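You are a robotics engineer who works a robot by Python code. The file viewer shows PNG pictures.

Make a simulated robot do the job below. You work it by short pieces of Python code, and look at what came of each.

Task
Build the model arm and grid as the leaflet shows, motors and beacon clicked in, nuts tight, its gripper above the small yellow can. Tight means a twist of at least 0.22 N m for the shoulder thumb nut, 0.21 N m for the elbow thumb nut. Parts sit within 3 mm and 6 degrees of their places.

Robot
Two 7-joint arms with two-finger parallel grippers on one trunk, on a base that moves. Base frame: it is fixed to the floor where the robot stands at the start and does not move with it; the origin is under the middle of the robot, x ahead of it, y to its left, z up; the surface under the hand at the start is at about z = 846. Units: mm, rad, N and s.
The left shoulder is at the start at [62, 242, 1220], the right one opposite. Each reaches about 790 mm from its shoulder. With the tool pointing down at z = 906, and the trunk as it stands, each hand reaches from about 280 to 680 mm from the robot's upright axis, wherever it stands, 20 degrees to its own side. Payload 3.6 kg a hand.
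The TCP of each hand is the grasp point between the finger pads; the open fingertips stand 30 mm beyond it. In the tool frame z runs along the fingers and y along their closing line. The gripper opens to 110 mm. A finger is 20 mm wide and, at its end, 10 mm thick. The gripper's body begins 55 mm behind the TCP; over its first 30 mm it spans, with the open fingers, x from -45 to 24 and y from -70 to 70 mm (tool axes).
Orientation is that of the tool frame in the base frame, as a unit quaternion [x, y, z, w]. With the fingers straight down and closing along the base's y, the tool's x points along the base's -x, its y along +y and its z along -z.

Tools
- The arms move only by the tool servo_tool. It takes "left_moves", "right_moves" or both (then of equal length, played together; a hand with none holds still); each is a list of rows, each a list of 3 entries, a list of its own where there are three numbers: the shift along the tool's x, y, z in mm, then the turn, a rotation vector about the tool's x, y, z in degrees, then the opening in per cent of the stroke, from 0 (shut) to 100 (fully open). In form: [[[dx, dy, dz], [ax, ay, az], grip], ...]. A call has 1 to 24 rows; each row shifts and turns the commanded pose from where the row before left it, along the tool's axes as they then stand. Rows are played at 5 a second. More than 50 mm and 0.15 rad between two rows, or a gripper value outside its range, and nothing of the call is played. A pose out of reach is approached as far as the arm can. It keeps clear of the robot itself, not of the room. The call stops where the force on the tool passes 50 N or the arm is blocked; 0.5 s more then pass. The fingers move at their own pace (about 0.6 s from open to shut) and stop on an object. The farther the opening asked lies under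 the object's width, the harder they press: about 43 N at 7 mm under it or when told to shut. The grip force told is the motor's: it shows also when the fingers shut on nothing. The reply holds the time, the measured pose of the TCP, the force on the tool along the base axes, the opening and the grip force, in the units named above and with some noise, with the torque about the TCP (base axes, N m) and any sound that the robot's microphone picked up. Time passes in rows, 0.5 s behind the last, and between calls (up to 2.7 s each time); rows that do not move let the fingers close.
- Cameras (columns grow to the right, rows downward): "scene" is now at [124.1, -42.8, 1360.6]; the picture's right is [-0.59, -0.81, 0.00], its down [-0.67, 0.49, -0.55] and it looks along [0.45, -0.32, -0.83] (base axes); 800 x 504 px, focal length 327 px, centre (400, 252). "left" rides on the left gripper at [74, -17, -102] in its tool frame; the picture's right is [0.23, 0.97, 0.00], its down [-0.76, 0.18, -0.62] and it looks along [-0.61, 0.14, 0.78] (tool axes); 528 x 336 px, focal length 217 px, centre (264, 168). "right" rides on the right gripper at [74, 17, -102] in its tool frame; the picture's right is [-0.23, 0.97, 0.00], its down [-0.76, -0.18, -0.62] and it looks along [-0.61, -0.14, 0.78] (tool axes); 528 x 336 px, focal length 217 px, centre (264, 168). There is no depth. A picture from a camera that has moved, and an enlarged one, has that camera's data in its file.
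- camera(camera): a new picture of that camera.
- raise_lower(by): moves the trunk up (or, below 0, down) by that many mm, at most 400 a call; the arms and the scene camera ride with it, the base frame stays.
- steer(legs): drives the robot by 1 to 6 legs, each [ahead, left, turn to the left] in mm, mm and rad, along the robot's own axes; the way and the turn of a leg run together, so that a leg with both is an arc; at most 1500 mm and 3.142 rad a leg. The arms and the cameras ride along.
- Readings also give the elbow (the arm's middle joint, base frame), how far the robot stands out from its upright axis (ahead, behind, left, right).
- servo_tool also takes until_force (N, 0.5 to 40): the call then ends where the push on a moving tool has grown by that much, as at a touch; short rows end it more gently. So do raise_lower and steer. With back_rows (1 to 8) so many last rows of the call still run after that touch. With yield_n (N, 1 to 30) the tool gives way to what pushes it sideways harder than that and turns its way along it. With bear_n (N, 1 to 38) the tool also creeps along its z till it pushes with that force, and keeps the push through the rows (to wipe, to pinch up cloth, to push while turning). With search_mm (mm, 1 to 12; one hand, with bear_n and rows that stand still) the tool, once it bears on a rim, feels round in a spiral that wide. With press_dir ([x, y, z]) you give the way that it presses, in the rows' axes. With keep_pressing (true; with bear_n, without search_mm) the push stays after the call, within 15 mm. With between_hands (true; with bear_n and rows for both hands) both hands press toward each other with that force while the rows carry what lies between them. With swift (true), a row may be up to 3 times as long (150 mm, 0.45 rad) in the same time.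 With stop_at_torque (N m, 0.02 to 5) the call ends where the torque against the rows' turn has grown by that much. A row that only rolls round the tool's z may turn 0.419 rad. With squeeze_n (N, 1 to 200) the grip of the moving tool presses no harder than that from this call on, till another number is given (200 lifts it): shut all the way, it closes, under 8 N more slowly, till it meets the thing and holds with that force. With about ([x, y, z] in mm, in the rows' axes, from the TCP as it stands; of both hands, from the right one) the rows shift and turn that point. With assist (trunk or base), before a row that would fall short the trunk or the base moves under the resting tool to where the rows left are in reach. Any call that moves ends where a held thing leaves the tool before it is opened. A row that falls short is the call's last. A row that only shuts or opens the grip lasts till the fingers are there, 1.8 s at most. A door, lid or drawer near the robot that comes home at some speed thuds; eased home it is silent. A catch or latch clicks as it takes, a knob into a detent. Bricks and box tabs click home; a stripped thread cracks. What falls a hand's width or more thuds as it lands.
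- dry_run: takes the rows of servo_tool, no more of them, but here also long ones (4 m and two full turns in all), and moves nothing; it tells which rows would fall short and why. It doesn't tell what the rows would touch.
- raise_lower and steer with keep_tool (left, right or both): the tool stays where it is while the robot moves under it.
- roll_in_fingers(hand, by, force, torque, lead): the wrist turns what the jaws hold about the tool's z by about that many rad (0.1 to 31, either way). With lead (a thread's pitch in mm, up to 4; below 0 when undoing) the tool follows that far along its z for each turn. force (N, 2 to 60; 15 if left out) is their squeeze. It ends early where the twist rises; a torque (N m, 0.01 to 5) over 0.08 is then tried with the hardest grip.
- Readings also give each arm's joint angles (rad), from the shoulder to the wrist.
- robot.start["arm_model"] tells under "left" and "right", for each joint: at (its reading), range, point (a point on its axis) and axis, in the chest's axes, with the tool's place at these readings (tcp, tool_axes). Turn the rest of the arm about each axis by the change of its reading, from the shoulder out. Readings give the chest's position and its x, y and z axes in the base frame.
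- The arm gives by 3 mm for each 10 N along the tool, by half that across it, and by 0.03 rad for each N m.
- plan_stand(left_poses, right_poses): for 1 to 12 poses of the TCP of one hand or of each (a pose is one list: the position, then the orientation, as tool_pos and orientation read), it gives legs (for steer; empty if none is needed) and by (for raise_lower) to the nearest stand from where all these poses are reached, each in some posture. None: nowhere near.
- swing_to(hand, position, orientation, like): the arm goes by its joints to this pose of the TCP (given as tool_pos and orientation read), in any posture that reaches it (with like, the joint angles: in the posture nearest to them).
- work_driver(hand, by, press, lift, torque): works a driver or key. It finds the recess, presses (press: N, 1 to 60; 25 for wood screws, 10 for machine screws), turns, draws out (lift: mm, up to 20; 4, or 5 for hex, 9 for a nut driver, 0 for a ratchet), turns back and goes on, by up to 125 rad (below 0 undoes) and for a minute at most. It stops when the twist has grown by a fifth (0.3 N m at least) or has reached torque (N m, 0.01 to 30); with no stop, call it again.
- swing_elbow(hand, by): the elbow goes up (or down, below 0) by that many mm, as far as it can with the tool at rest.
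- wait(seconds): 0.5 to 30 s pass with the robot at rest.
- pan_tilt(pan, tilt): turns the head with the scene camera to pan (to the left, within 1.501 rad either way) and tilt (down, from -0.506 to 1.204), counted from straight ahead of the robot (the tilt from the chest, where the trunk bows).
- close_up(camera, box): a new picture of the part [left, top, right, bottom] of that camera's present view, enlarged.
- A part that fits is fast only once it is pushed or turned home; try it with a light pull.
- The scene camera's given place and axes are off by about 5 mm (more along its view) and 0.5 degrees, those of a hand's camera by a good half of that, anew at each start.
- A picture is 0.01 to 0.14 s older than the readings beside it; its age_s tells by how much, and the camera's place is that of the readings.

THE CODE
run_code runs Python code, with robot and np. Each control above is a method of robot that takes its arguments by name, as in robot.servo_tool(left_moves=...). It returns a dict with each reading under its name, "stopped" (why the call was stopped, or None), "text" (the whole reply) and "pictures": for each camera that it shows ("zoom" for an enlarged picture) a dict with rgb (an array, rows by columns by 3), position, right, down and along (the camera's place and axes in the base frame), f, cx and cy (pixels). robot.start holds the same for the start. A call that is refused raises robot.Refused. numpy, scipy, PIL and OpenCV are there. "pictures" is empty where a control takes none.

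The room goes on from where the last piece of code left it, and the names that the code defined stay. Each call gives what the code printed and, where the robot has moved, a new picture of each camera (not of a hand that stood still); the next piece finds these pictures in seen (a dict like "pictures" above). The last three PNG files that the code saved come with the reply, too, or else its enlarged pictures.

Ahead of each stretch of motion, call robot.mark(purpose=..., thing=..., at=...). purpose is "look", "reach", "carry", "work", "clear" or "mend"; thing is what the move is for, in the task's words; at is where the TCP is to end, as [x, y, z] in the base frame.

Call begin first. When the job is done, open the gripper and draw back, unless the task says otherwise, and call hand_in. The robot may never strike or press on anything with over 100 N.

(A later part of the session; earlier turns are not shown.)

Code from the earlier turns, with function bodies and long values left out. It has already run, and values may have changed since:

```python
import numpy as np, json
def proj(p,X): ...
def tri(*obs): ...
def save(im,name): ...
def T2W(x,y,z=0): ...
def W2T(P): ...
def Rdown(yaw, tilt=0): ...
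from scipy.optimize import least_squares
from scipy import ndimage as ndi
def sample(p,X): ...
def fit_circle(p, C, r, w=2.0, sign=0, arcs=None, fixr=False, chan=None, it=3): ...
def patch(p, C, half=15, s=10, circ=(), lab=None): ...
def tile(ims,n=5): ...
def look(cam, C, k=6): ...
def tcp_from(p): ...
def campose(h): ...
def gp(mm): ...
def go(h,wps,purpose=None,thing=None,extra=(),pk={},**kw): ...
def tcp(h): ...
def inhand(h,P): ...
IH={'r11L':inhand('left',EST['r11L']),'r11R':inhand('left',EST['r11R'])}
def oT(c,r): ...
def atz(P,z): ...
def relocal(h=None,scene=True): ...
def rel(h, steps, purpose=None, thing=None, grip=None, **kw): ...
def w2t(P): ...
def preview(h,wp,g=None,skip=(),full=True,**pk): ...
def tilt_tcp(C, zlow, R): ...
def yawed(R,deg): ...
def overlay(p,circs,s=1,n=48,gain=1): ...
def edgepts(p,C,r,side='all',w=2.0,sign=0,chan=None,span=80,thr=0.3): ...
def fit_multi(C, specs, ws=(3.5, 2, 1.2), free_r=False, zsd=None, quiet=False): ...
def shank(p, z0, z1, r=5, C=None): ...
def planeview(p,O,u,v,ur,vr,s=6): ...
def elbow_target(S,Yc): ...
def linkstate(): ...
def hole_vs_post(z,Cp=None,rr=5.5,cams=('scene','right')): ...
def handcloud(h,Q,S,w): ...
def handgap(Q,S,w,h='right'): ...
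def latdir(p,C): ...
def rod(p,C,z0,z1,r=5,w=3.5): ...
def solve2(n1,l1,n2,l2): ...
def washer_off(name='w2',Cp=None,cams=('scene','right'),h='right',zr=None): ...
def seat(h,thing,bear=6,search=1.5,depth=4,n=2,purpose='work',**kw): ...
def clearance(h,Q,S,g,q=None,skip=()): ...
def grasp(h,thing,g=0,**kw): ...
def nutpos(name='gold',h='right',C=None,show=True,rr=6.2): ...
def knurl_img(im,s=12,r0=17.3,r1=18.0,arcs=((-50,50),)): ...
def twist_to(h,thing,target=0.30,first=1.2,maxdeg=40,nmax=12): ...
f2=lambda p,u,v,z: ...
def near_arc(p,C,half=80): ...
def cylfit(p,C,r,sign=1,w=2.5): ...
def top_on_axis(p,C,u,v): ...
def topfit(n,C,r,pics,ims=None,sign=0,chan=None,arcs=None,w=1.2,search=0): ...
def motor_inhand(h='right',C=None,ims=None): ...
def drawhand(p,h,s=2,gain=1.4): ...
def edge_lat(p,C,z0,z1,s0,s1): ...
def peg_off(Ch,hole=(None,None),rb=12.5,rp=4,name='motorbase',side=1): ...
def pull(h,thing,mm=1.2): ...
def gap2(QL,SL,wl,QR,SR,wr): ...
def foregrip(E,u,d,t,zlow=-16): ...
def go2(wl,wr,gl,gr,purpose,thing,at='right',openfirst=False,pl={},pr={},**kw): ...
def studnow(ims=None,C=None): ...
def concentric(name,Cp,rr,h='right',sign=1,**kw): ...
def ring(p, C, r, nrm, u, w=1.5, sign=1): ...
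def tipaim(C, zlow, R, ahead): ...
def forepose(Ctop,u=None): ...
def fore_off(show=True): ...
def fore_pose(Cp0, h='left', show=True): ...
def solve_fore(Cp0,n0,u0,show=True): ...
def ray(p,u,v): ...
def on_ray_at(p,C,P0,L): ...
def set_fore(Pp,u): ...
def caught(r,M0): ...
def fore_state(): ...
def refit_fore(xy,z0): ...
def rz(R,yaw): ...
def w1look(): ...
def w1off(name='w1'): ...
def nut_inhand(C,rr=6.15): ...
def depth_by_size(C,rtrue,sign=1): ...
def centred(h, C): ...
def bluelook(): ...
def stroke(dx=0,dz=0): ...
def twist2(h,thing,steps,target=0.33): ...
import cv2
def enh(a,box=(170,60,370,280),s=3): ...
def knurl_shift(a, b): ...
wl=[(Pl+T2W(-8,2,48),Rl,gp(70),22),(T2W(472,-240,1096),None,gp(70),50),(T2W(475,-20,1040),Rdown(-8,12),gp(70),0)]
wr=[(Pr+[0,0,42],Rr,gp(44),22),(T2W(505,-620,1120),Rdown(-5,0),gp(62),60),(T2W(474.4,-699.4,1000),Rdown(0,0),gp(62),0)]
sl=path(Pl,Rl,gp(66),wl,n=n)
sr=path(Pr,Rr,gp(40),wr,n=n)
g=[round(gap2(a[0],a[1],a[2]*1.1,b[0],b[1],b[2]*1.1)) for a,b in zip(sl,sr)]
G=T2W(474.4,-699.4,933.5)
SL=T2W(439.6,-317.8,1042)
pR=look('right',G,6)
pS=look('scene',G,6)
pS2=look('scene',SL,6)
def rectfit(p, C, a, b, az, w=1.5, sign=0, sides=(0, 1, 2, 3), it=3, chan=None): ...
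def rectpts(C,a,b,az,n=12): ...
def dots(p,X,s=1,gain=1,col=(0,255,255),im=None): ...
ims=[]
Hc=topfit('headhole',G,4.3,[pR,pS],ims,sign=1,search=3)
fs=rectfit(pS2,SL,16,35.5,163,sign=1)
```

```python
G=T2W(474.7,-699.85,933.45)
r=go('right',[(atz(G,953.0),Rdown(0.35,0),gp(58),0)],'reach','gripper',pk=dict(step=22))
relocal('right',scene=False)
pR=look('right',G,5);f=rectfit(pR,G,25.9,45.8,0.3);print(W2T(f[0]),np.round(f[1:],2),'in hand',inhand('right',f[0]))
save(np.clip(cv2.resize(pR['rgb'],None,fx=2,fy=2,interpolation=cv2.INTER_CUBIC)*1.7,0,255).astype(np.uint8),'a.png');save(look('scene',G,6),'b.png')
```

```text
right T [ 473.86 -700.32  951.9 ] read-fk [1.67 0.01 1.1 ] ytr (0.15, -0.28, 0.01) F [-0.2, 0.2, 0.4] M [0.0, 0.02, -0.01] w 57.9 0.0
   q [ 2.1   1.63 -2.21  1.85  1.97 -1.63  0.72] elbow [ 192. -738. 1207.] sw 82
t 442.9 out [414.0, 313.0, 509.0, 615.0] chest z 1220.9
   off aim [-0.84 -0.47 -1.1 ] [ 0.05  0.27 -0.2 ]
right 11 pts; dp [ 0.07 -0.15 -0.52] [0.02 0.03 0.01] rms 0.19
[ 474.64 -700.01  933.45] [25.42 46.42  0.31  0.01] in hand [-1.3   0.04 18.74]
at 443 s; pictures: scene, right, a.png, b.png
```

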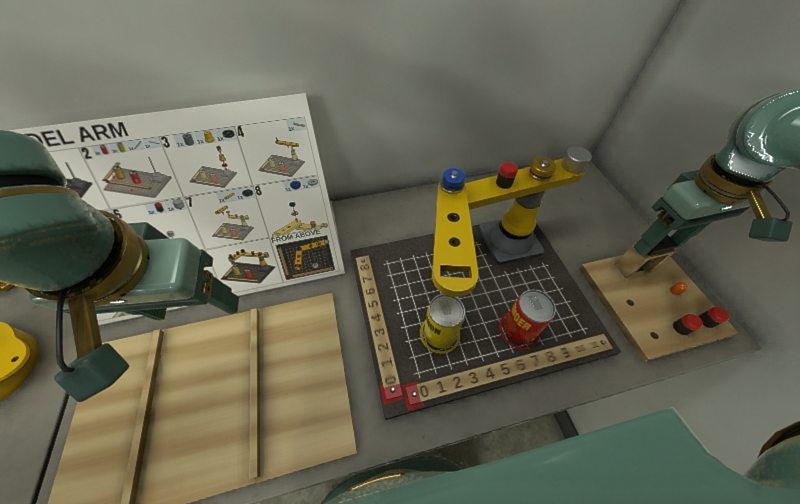

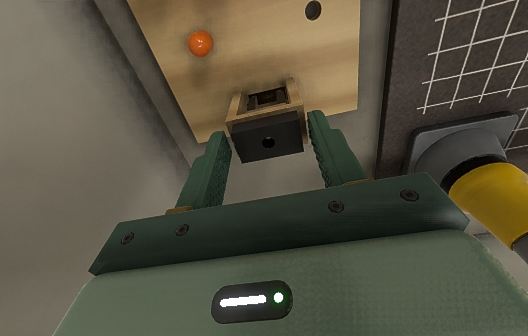

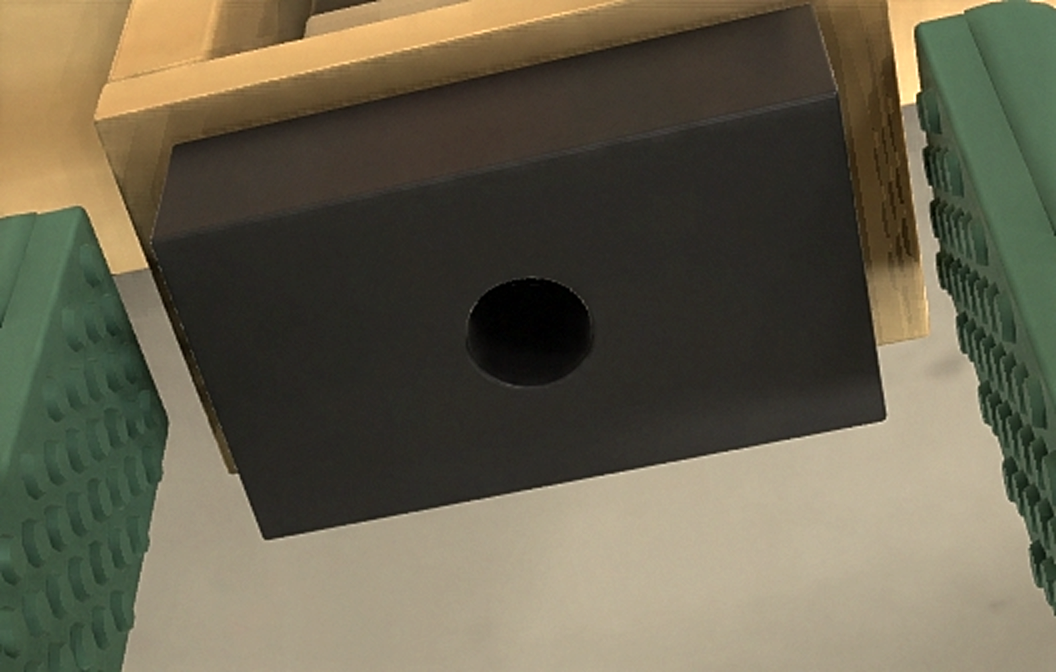

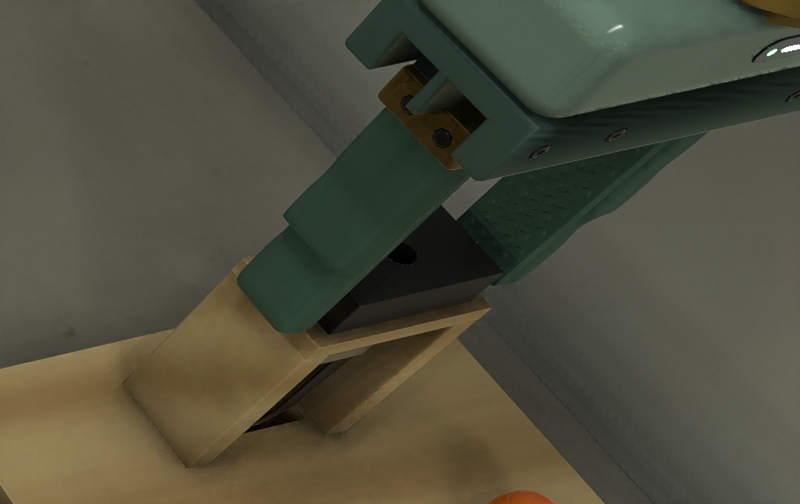

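```python
r=grasp('right','gripper')
pR=look('right',G,5);f=rectfit(pR,G,25.9,45.8,0.3);print(W2T(f[0]),np.round(f[1:],2),'in hand',inhand('right',f[0]))
hh=fit_circle(pR,f[0],4.3,1.0,sign=1);print('hole',W2T(hh[0]),hh[1:]);IH['head']=inhand('right',hh[0]);print(IH['head'])
assert 42<r['right_gripper_width']<47
r=rel('right',[(0,0,4),(0,0,8),(0,0,14),(0,0,18),(0,0,20),(0,0,18)],'carry','gripper',until_force=8)
```

```text
right_mean force : [0.09, -0.11, 0.01]
right T [ 474.27 -700.35  952.07] read-fk [ 1.52 -0.21  0.79] ytr (0.17, -0.3, 0.03) F [0.7, 0.8, 0.8] M [-0.03, -0.03, -0.01] w 45.2 42.9
   q [ 2.09  1.62 -2.21  1.85  1.97 -1.63  0.72] elbow [ 192. -738. 1207.] sw 82
t 444.0 out [414.0, 313.0, 509.0, 615.0] chest z 1221.0
[ 475.16 -700.38  933.45] [25.37 45.36  0.18  0.05] in hand [-0.99 -0.04 18.61]
hole [ 475.04 -700.34  933.45] (np.float64(4.290577622454002), 0.050592202089752014)
[-0.87 -0.   18.61]
right T [ 473.2  -699.74 1034.73] read-fk [ 0.06 -0.13 -0.32] ytr (0.24, -0.29, 0.12) F [0.4, 0.5, -0.5] M [0.0, -0.04, -0.02] w 45.2 42.3
   q [ 2.15  1.66 -1.98  1.89  2.22 -2.    0.9 ] elbow [ 189. -742. 1209.] sw 93
t 447.8 out [414.0, 313.0, 509.0, 618.0] chest z 1220.9
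   moved [-1.06  0.62 82.67]
at 448 s; pictures: scene, right, 3369_zoom.png
```

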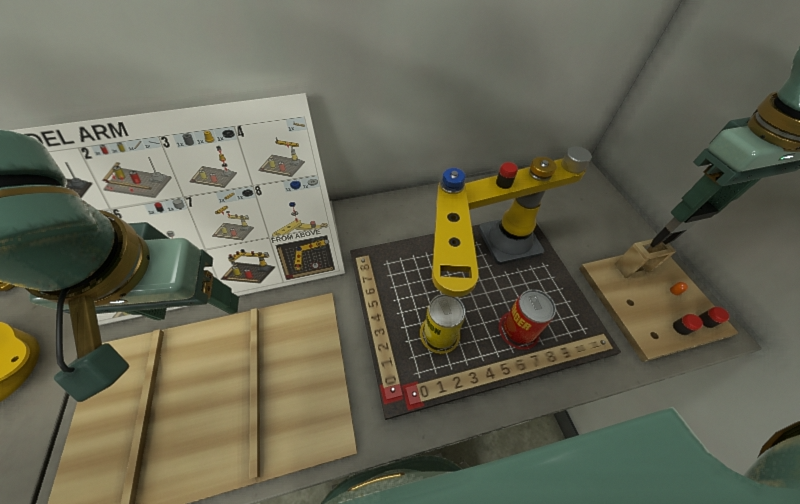

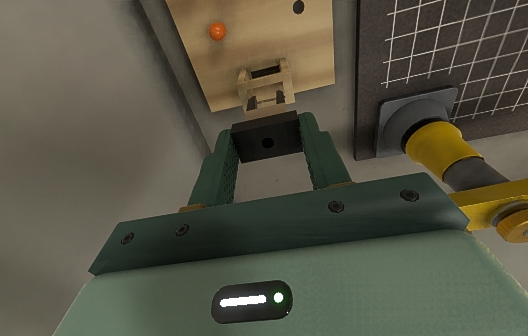

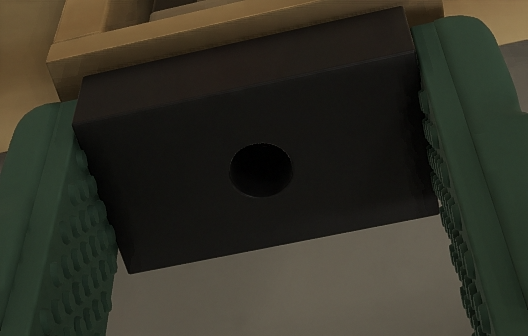

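```python
P,R=tcp('right');Hh=P+R@IH['head']
pR=look('right',Hh-[0,0,45],4);pS=look('scene',Hh-[0,0,45],6)
save(np.clip(cv2.resize(pR['rgb'],None,fx=2.5,fy=2.5,interpolation=cv2.INTER_CUBIC)*2,0,255).astype(np.uint8),'a.png')
save(np.clip(cv2.resize(pS['rgb'],None,fx=1.8,fy=1.8,interpolation=cv2.INTER_CUBIC)*2,0,255).astype(np.uint8),'b.png')
```

```text
at 448 s; pictures: a.png, b.png
```

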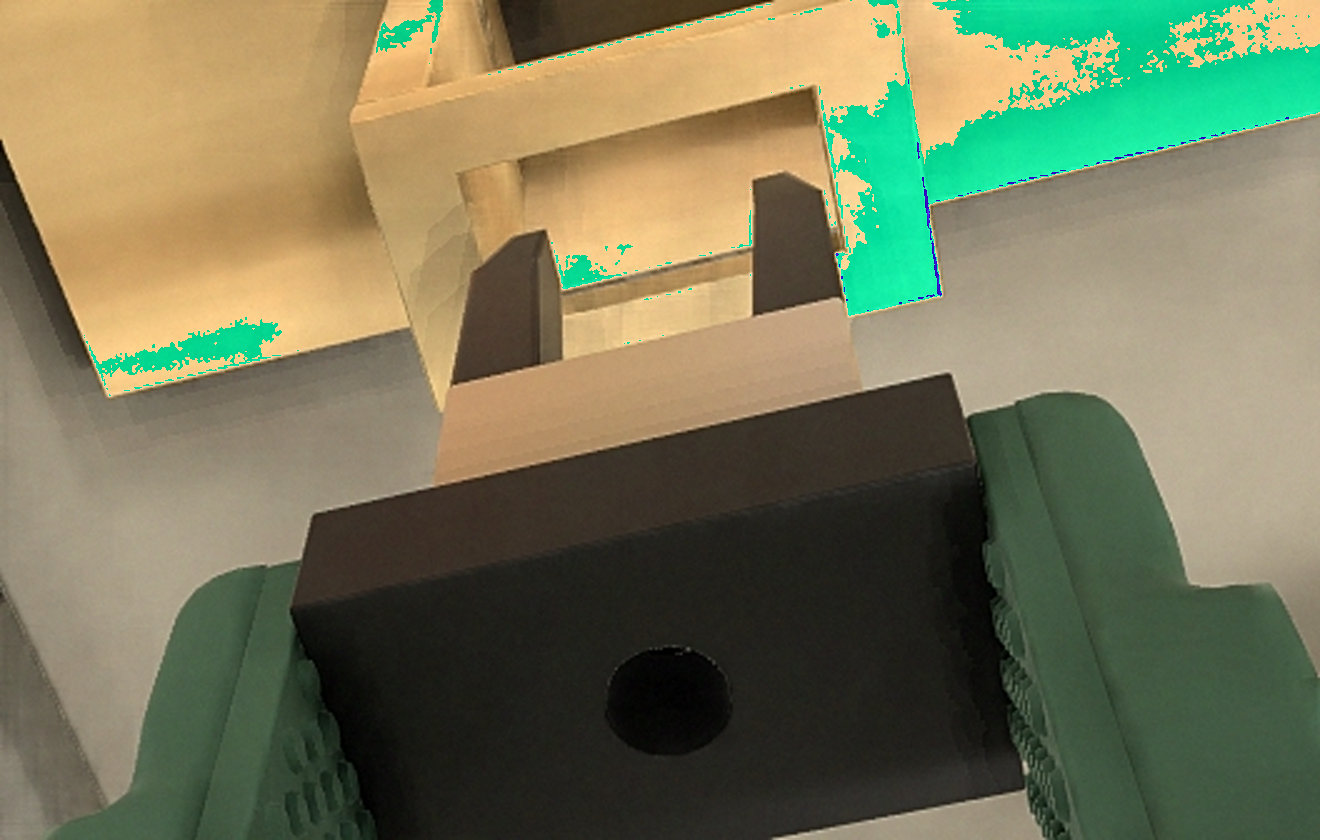

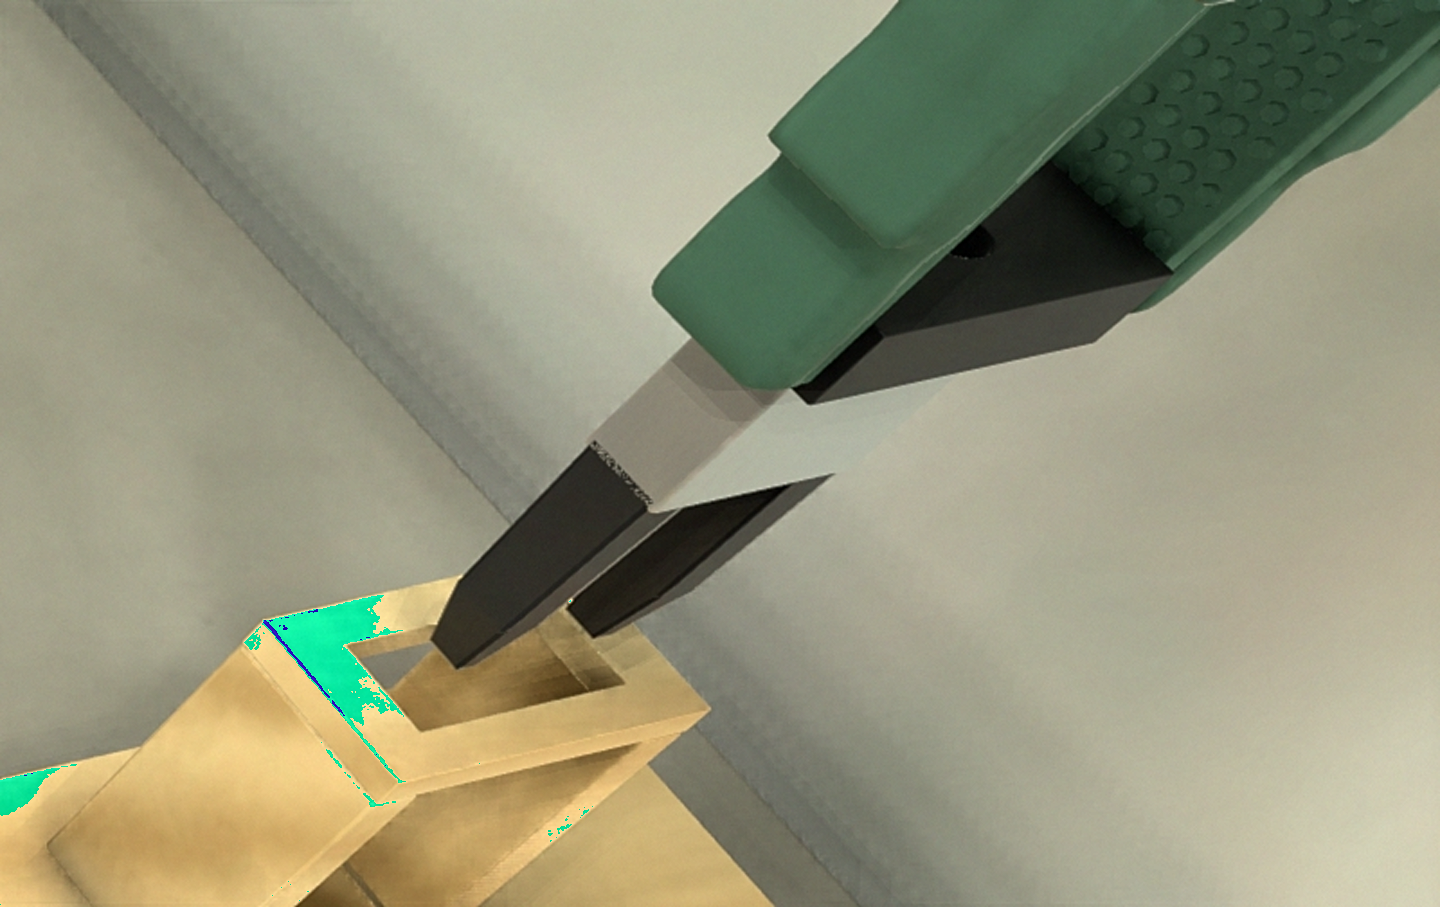

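```python
for n,(a,b) in {'neck+y':((841,297),(655,512)),'neck-y':((452,384),(834,475)),'tip+y outer':((786,173),(457,668)),'tip-y inner':((546,230),(595,637)),'head+y bot':((950,373),(810,404)),'head-y bot':((313,514),(1095,342)),'head-y top':((291,609),(1173,271))}.items():
    X,res=tri((pR,a[0]/2.5,a[1]/2.5),(pS,b[0]/1.8,b[1]/1.8));print(n,inhand('right',X)-IH['head'],np.round(res,2))
SL=T2W(440.3,-316.8,1042)
Rg=Rdown(-17.5,0);Q=atz(SL,1042+84+8)-Rg@IH['head'];print(W2T(Q))
wp=[(P+T2W(-8,40,105),None,None,50),(Q+T2W(8,-90,12),Rg,None,60),(Q,Rg,None,0)]
preview('right',wp)
```

```text
neck+y [ 6.71 16.65 45.07] [0.11 0.11]
neck-y [  5.64 -16.77  47.87] [0.1 0.1]
tip+y outer [ 2.44 13.83 88.44] [0.12 0.12]
tip-y inner [  2.52 -10.56  88.24] [0.06 0.06]
head+y bot [12.75 22.73 13.49] [0.16 0.16]
head-y bot [ 12.78 -22.7   13.36] [0.1 0.1]
head-y top [ 12.6  -22.65  -0.12] [0.26 0.26]
[ 439.47 -316.54 1152.61]
[ 472. -692. 1054.] [ 2.17  1.65 -1.94  1.91  2.29 -2.09  0.97] 0.0 [ 189. -740. 1210.] 16 ('elbow', 'right wall')
[ 469. -679. 1090.] [ 2.2   1.63 -1.86  1.94  2.44 -2.25  1.13] 0.0 [ 194. -740. 1216.] 16 ('elbow', 'right wall')
[ 466. -659. 1123.] [ 2.23  1.6  -1.79  1.98  2.6  -2.4   1.3 ] 0.0 [ 203. -739. 1224.] 17 ('elbow', 'right wall')
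[ 463. -626. 1142.] [ 2.26  1.55 -1.76  2.05  2.71 -2.45  1.51] 0.0 [ 215. -738. 1233.] 18 ('elbow', 'right wall')
[ 460. -588. 1147.] [ 2.26  1.49 -1.75  2.13  2.74 -2.4   1.66] 0.0 [ 230. -735. 1243.] 21 ('elbow', 'right wall')
[ 457. -550. 1151.] [ 2.27  1.42 -1.75  2.2   2.74 -2.33  1.8 ] 0.0 [ 248. -731. 1256.] 25 ('elbow', 'right wall')
[ 455. -511. 1154.] [ 2.28  1.33 -1.75  2.25  2.74 -2.24  1.93] 0.0 [ 271. -723. 1272.] 33 ('elbow', 'right wall')
[ 452. -473. 1158.] [ 2.29  1.22 -1.74  2.29  2.73 -2.15  2.05] 0.0 [ 296. -710. 1290.] 46 ('elbow', 'right wall')
[ 449. -435. 1161.] [ 2.29  1.1  -1.73  2.31  2.72 -2.06  2.17] 0.0 [ 323. -692. 1309.] 64 ('elbow', 'right wall')
[ 446. -397. 1161.] [ 2.29  0.97 -1.72  2.31  2.69 -1.96  2.27] 0.0 [ 350. -668. 1327.] 88 ('elbow', 'right wall')
[ 443. -358. 1158.] [ 2.27  0.84 -1.7   2.3   2.66 -1.88  2.33] 0.0 [ 377. -640. 1341.] 86 ('finger', 'fore10')
[ 441. -330. 1154.] [ 2.25  0.74 -1.69  2.29  2.63 -1.82  2.38] 0.0 [ 396. -616. 1349.] 82 ('finger', 'fore10')
[ 439. -317. 1153.] [ 2.25  0.69 -1.68  2.28  2.62 -1.8   2.4 ] 0.0 [ 404. -604. 1353.] 81 ('finger', 'fore10')
13 every row is in reach
at 448 s; pictures: scene
```

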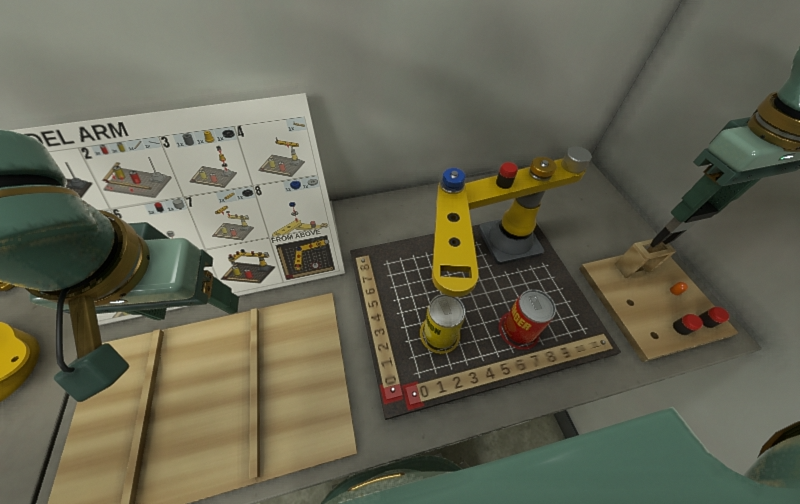

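```python
IH['tip']=IH['head']+[0,0,88.4]
Q=atz(SL,1042+6)-Rg@IH['tip'];print(W2T(Q))
wp=[(P+T2W(-3,12,45),None,None,40),(Q+T2W(8,-130,20),Rdown(-14,0),None,90),(Q+T2W(1,-15,9),Rg,None,15),(Q,Rg,None,0)]
preview('right',wp)
r=go('right',wp,'carry','gripper')
```

```text
[ 439.47 -316.54 1155.01]
[ 472. -694. 1056.] [ 2.17  1.65 -1.93  1.91  2.29 -2.1   0.97] 0.0 [ 189. -740. 1211.] 16 ('elbow', 'right wall')
[ 468. -668. 1086.] [ 2.2   1.63 -1.87  1.98  2.42 -2.22  1.16] 0.0 [ 195. -740. 1216.] 16 ('elbow', 'right wall')
[ 465. -631. 1102.] [ 2.21  1.59 -1.83  2.07  2.51 -2.26  1.37] 0.0 [ 206. -739. 1223.] 17 ('elbow', 'right wall')
[ 461. -593. 1117.] [ 2.23  1.53 -1.81  2.15  2.59 -2.28  1.56] 0.0 [ 221. -737. 1234.] 19 ('elbow', 'right wall')
[ 458. -556. 1132.] [ 2.25  1.45 -1.79  2.21  2.65 -2.27  1.74] 0.0 [ 241. -733. 1249.] 23 ('elbow', 'right wall')
[ 454. -518. 1147.] [ 2.29  1.35 -1.78  2.26  2.71 -2.23  1.89] 0.0 [ 264. -725. 1267.] 31 ('elbow', 'right wall')
[ 451. -479. 1159.] [ 2.32  1.24 -1.77  2.29  2.74 -2.16  2.03] 0.0 [ 290. -712. 1289.] 44 ('elbow', 'right wall')
[ 448. -440. 1168.] [ 2.33  1.11 -1.75  2.3   2.75 -2.07  2.14] 0.0 [ 317. -694. 1312.] 62 ('elbow', 'right wall')
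[ 445. -399. 1170.] [ 2.33  0.98 -1.73  2.3   2.73 -1.98  2.22] 0.0 [ 344. -670. 1333.] 86 ('elbow', 'right wall')
[ 442. -359. 1167.] [ 2.31  0.84 -1.71  2.29  2.69 -1.88  2.31] 0.0 [ 372. -640. 1349.] 95 ('finger', 'fore10')
[ 440. -329. 1162.] [ 2.29  0.73 -1.7   2.28  2.66 -1.81  2.36] 0.0 [ 392. -614. 1358.] 90 ('finger', 'fore10')
[ 439. -317. 1155.] [ 2.27  0.69 -1.7   2.27  2.62 -1.78  2.39] 0.0 [ 401. -603. 1358.] 83 ('finger', 'fore10')
12 every row is in reach
right T [ 439.56 -315.78 1156.21] read-fk [-0.78 -0.96  0.26] ytr (-17.35, 0.23, -0.24) F [0.8, -0.1, -0.5] M [-0.03, 0.05, 0.0] w 45.2 43.4
   q [ 2.27  0.69 -1.7   2.27  2.62 -1.78  2.39] elbow [ 403. -601. 1362.] sw 74
t 450.8 out [388.0, 313.0, 509.0, 482.0] chest z 1222.5
   off aim [0.08 0.76 1.2 ] [-0.32 -0.1   0.15]
at 451 s; pictures: scene, right
```

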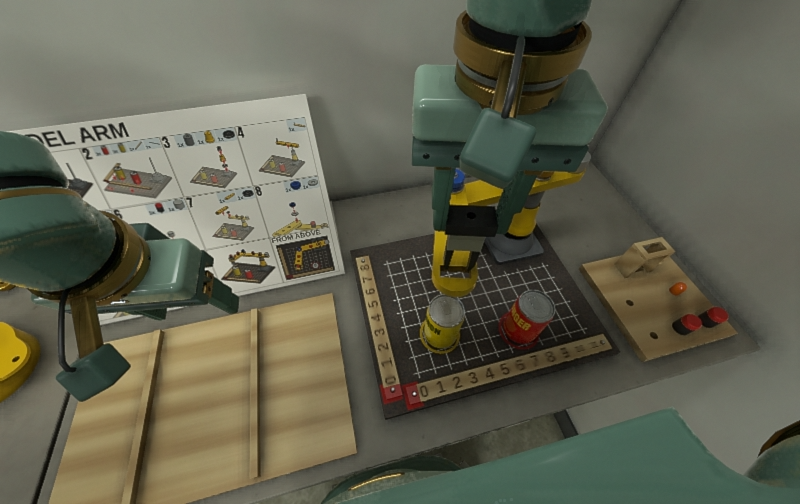

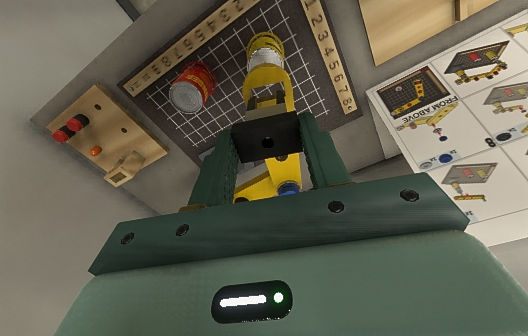

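```python
relocal('right')
P,R=tcp('right');Hh=P+R@IH['head']
pR=look('right',SL,6);pS=look('scene',SL+[0,0,22],6)
def piece_pts(P,R):
    L=[]
    for sy in(-1,1):
        L+=[[12.8,22.8*sy,13.4],[6.7,16.7*sy,45.1],[2.5,13.8*sy,88.4],[2.5,10.6*sy,88.4]]
    return np.array([P+R@(IH['head']+l) for l in L])
ims=[]
for p,s in((pR,2),(pS,1.5)):
    im=dots(p,rectpts(SL,15.5,35.4,162.4),s=s,gain=1.5);ims.append(dots(p,piece_pts(P,R),s=s,col=(255,0,0),im=im))
save(ims[0],'a.png');save(ims[1],'b.png')
for p in(pR,pS):
    f=rectfit(p,SL,15.5,35.4,162.4,sign=1,sides=(0,1,3));print(W2T(f[0]),np.round(f[1:],2))
print('tip',W2T(P+R@IH['tip']),'head',W2T(Hh))
```

```text
scene 56 pts; dp [ 0.37 -0.39  0.09] [-0.04 -0.01  0.01] rms 0.23
right 45 pts; dp [-0.56  0.03  0.03] [ 0.02 -0.05 -0.02] rms 0.25
[ 440.57 -316.8  1042.  ] [ 15.5   35.41 162.45   0.06]
[ 440.49 -316.56 1042.  ] [ 15.5   35.39 162.4    0.03]
tip [ 440.24 -317.22 1049.17] head [ 440.08 -316.72 1137.57]
at 451 s; pictures: a.png, b.png
```

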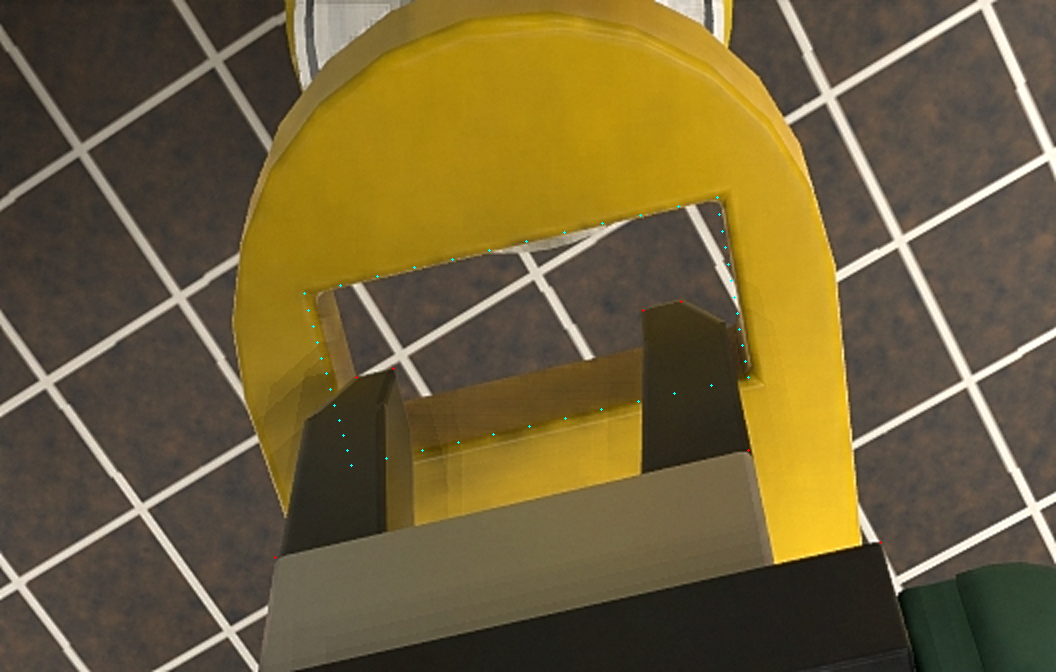

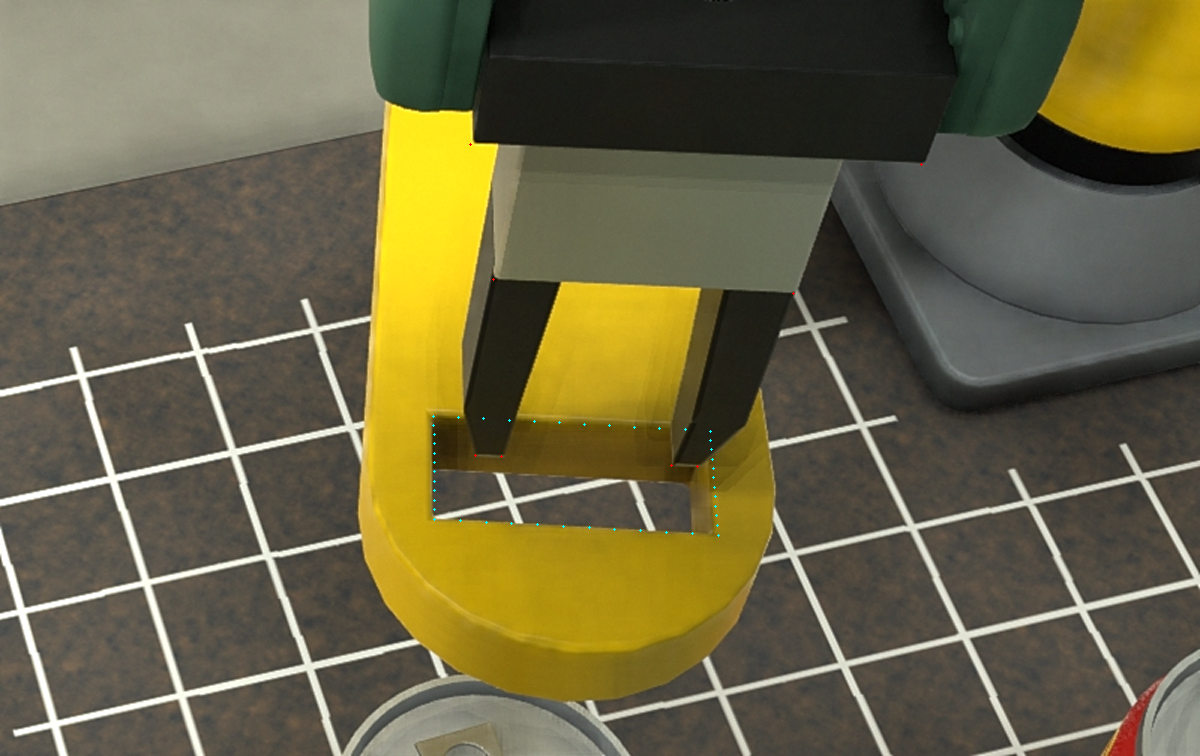

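```python
r=rel('right',[(0.1,0,5),(0.1,0,10),(0,0,14),(0,0,11),(0,0,5)] and [(0.1,0,-5),(0.1,0,-10),(0,0,-14),(0,0,-11),(0,0,-5)],'carry','gripper',until_force=4)
def piecelook():
    relocal('right')
    P,R=tcp('right');Hh=P+R@IH['head']
    pS=look('scene',SL+[0,0,5],6);pR=look('right',SL,5)
    f=rectfit(pS,SL,15.5,35.4,162.4,sign=1,sides=(0,1,3));print('slot',W2T(f[0]),np.round(f[1:],2))
    Pc,Rc=tcp_from(campose('right'))
    print('neck bottom',W2T(P+R@(IH['head']+[0,0,45.1])),'head',W2T(Hh))
    ims=[]
    for p,s in((pR,2),(pS,1.5)):
        im=dots(p,rectpts(SL,15.5,35.4,162.4),s=s,gain=1.5);ims.append(dots(p,piece_pts(P,R),s=s,col=(255,0,0),im=im))
    save(ims[0],'a.png');save(ims[1],'b.png')
SL=T2W(440.5,-316.65,1042);piecelook()
```

```text
right T [ 439.55 -316.24 1110.58] read-fk [-0.82 -1.   -0.46] ytr (-17.31, 0.2, -0.06) F [1.6, 1.6, 0.3] M [0.09, -0.05, -0.03] w 45.2 42.7
   q [ 2.16  0.69 -1.75  2.34  2.44 -1.71  2.41] elbow [ 415. -607. 1336.] sw 75
t 453.1 out [388.0, 313.0, 509.0, 484.0] chest z 1222.5
   moved [  0.33   0.1  -45.59]
scene 54 pts; dp [ 0.35 -0.31  0.08] [-0.03 -0.01  0.  ] rms 0.23
right 41 pts; dp [-0.27  0.29 -0.3 ] [-0.   -0.05  0.01] rms 0.26
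slot [ 439.99 -316.73 1042.  ] [ 15.5   36.16 160.58   0.12]
neck bottom [ 440.39 -317.02 1047.29] head [ 440.27 -316.9  1092.39]
at 453 s; pictures: scene, right, a.png, b.png
```

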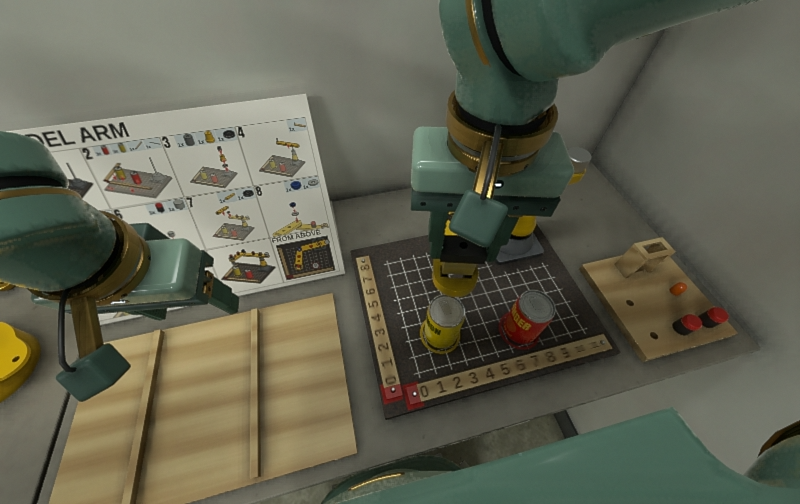

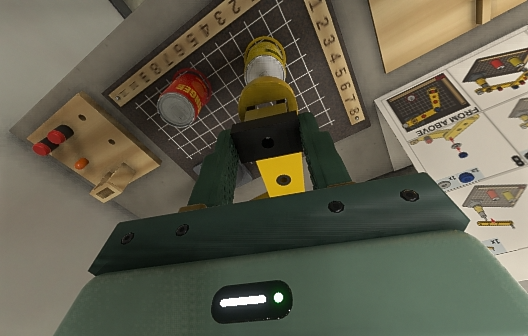

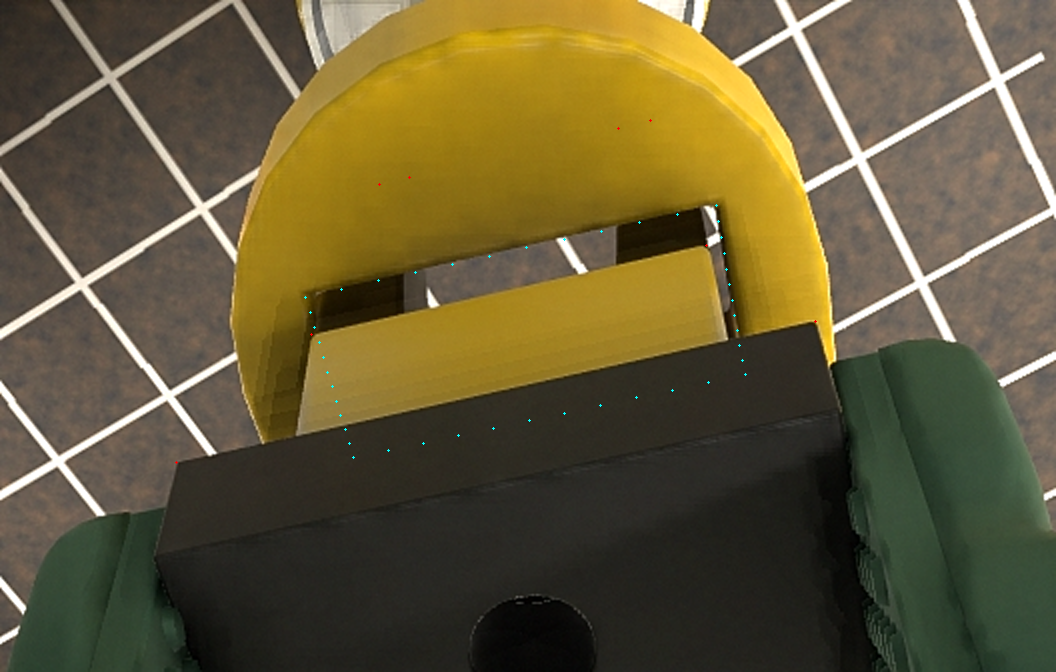

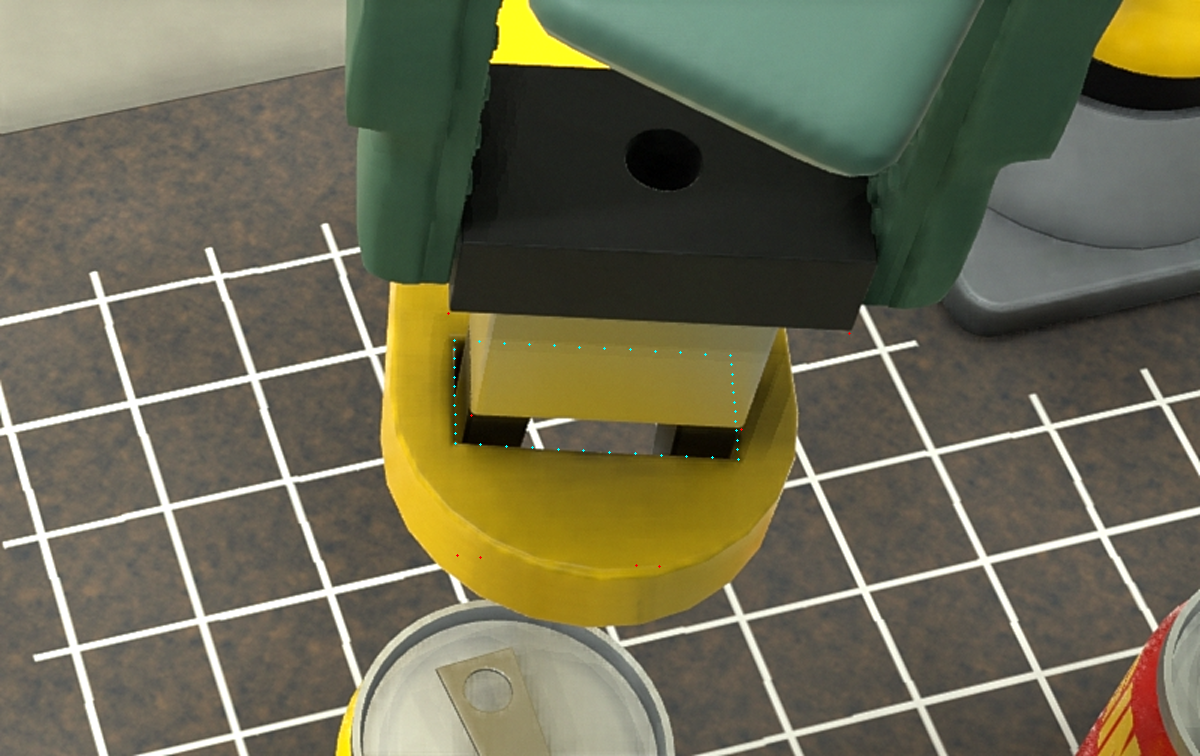

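```python
r=rel('right',[(0.15,0.5,-3),(0,0,-5),(0,0,-10),(0,0,-11),(0,0,-5),(0,0,-2),(0,0,-1.5),(0,0,-1.5),(0,0,-1.5)],'carry','gripper',until_force=5)
piecelook()
```

```text
STOPPED: stopped in row 8 (right hand): the force on the tool changed by as much as was asked; the commanded pose now lies on the row's line, as far along as the tool got
   stopped in row 8 (right hand) : the force on the tool changed by as much as was asked; the commanded pose now lies on the row's line, as far along as the tool got
right T [ 440.79 -315.73 1073.86] read-fk [-0.61 -2.34 -0.63] ytr (-17.34, 0.13, -0.31) F [-1.2, 0.9, -1.2] M [0.01, 0.0, -0.04] w 45.2 43.5
   q [ 2.07  0.68 -1.79  2.36  2.3  -1.66  2.42] elbow [ 428. -603. 1313.] sw 75
t 455.7 out [388.0, 313.0, 509.0, 482.0] chest z 1222.4
   moved [  1.4    0.86 -37.14]
scene 51 pts; dp [ 0.2  -0.4   0.18] [-0.04 -0.   -0.  ] rms 0.23
right 35 pts; dp [-0.3   0.1  -0.64] [ 0.03 -0.04  0.01] rms 0.27
slot [ 440.74 -315.83 1042.  ] [ 15.5   34.36 164.02   0.2 ]
neck bottom [ 441.08 -316.52 1010.67] head [ 441.09 -316.25 1055.77]
at 456 s; pictures: scene, right, a.png, b.png
```

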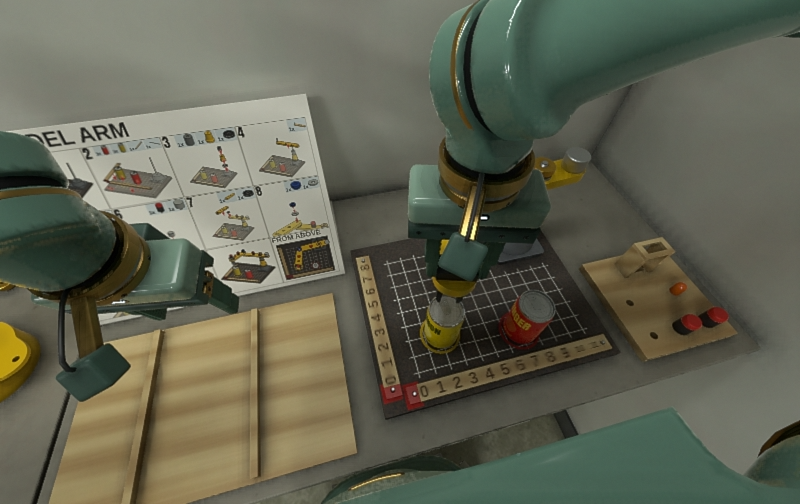

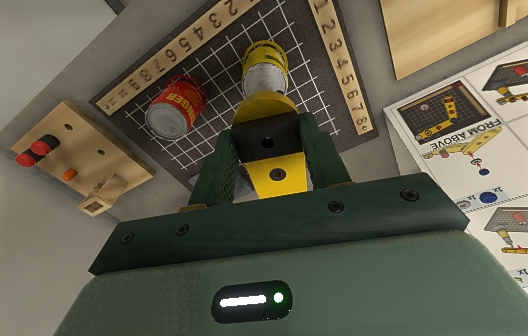

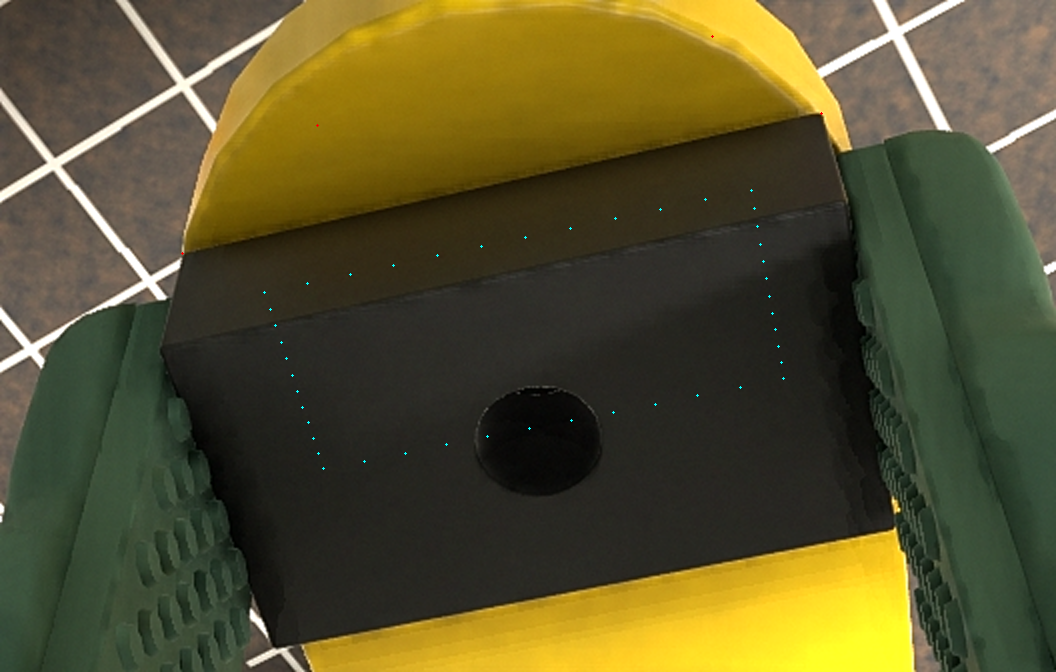

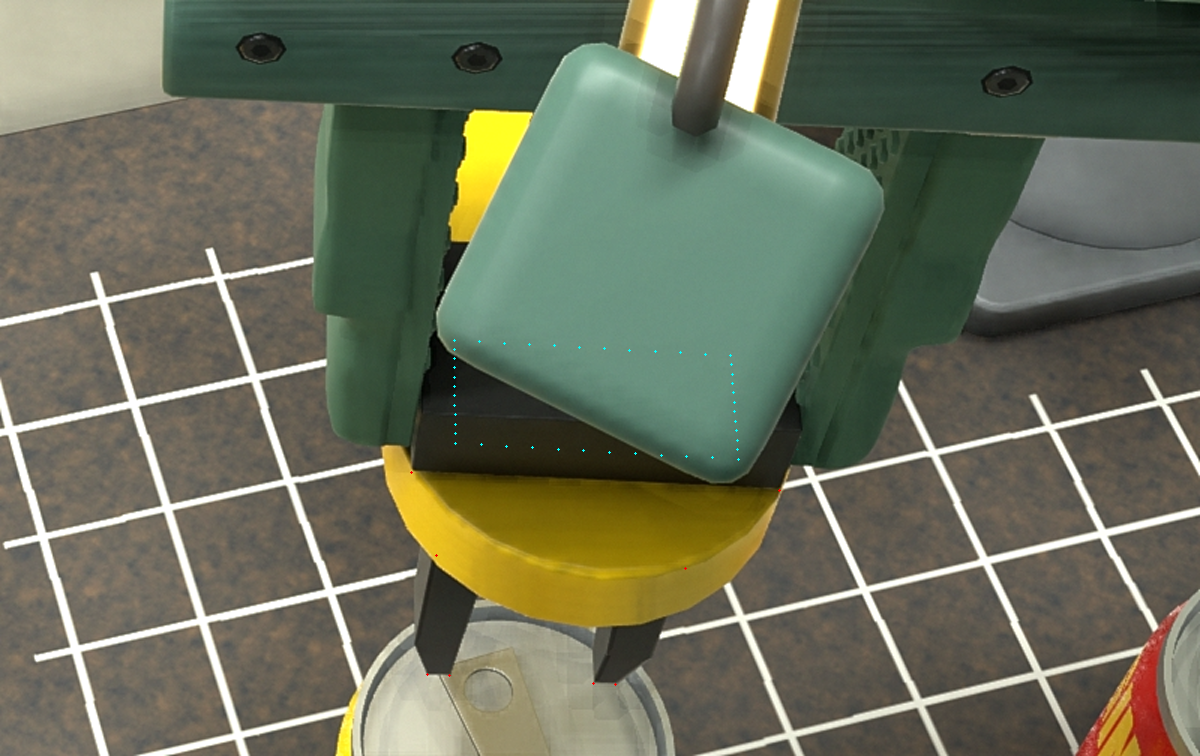

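```python
r=rel('right',[(-0.4,-0.5,0),(-0.3,-0.5,-0.3),(0,0,-0.4),(0,0,0),(0,0,0)],'work','gripper',until_force=6)
piecelook()
```

```text
right_mean force : [0.16, -0.09, 0.5]
right T [ 439.98 -316.24 1073.4 ] read-fk [ 1.26 -1.21 -0.68] ytr (-17.26, 0.26, -0.17) F [2.2, 0.7, 4.3] M [0.15, -0.04, -0.02] w 45.2 43.0
   q [ 2.07  0.68 -1.79  2.37  2.29 -1.66  2.43] elbow [ 424. -601. 1311.] sw 75
t 457.4 out [388.0, 313.0, 509.0, 483.0] chest z 1222.5
   moved [-0.28 -0.36 -0.98]
scene 51 pts; dp [ 0.32 -0.33  0.24] [-0.03 -0.01  0.  ] rms 0.24
right 35 pts; dp [-0.41  0.25 -0.76] [ 0.02 -0.09  0.03] rms 0.27
slot [ 440.18 -317.17 1042.  ] [ 15.5   35.24 163.28   0.17]
neck bottom [ 440.4  -317.19 1010.42] head [ 440.28 -316.97 1055.52]
at 457 s; pictures: scene, a.png, b.png
```

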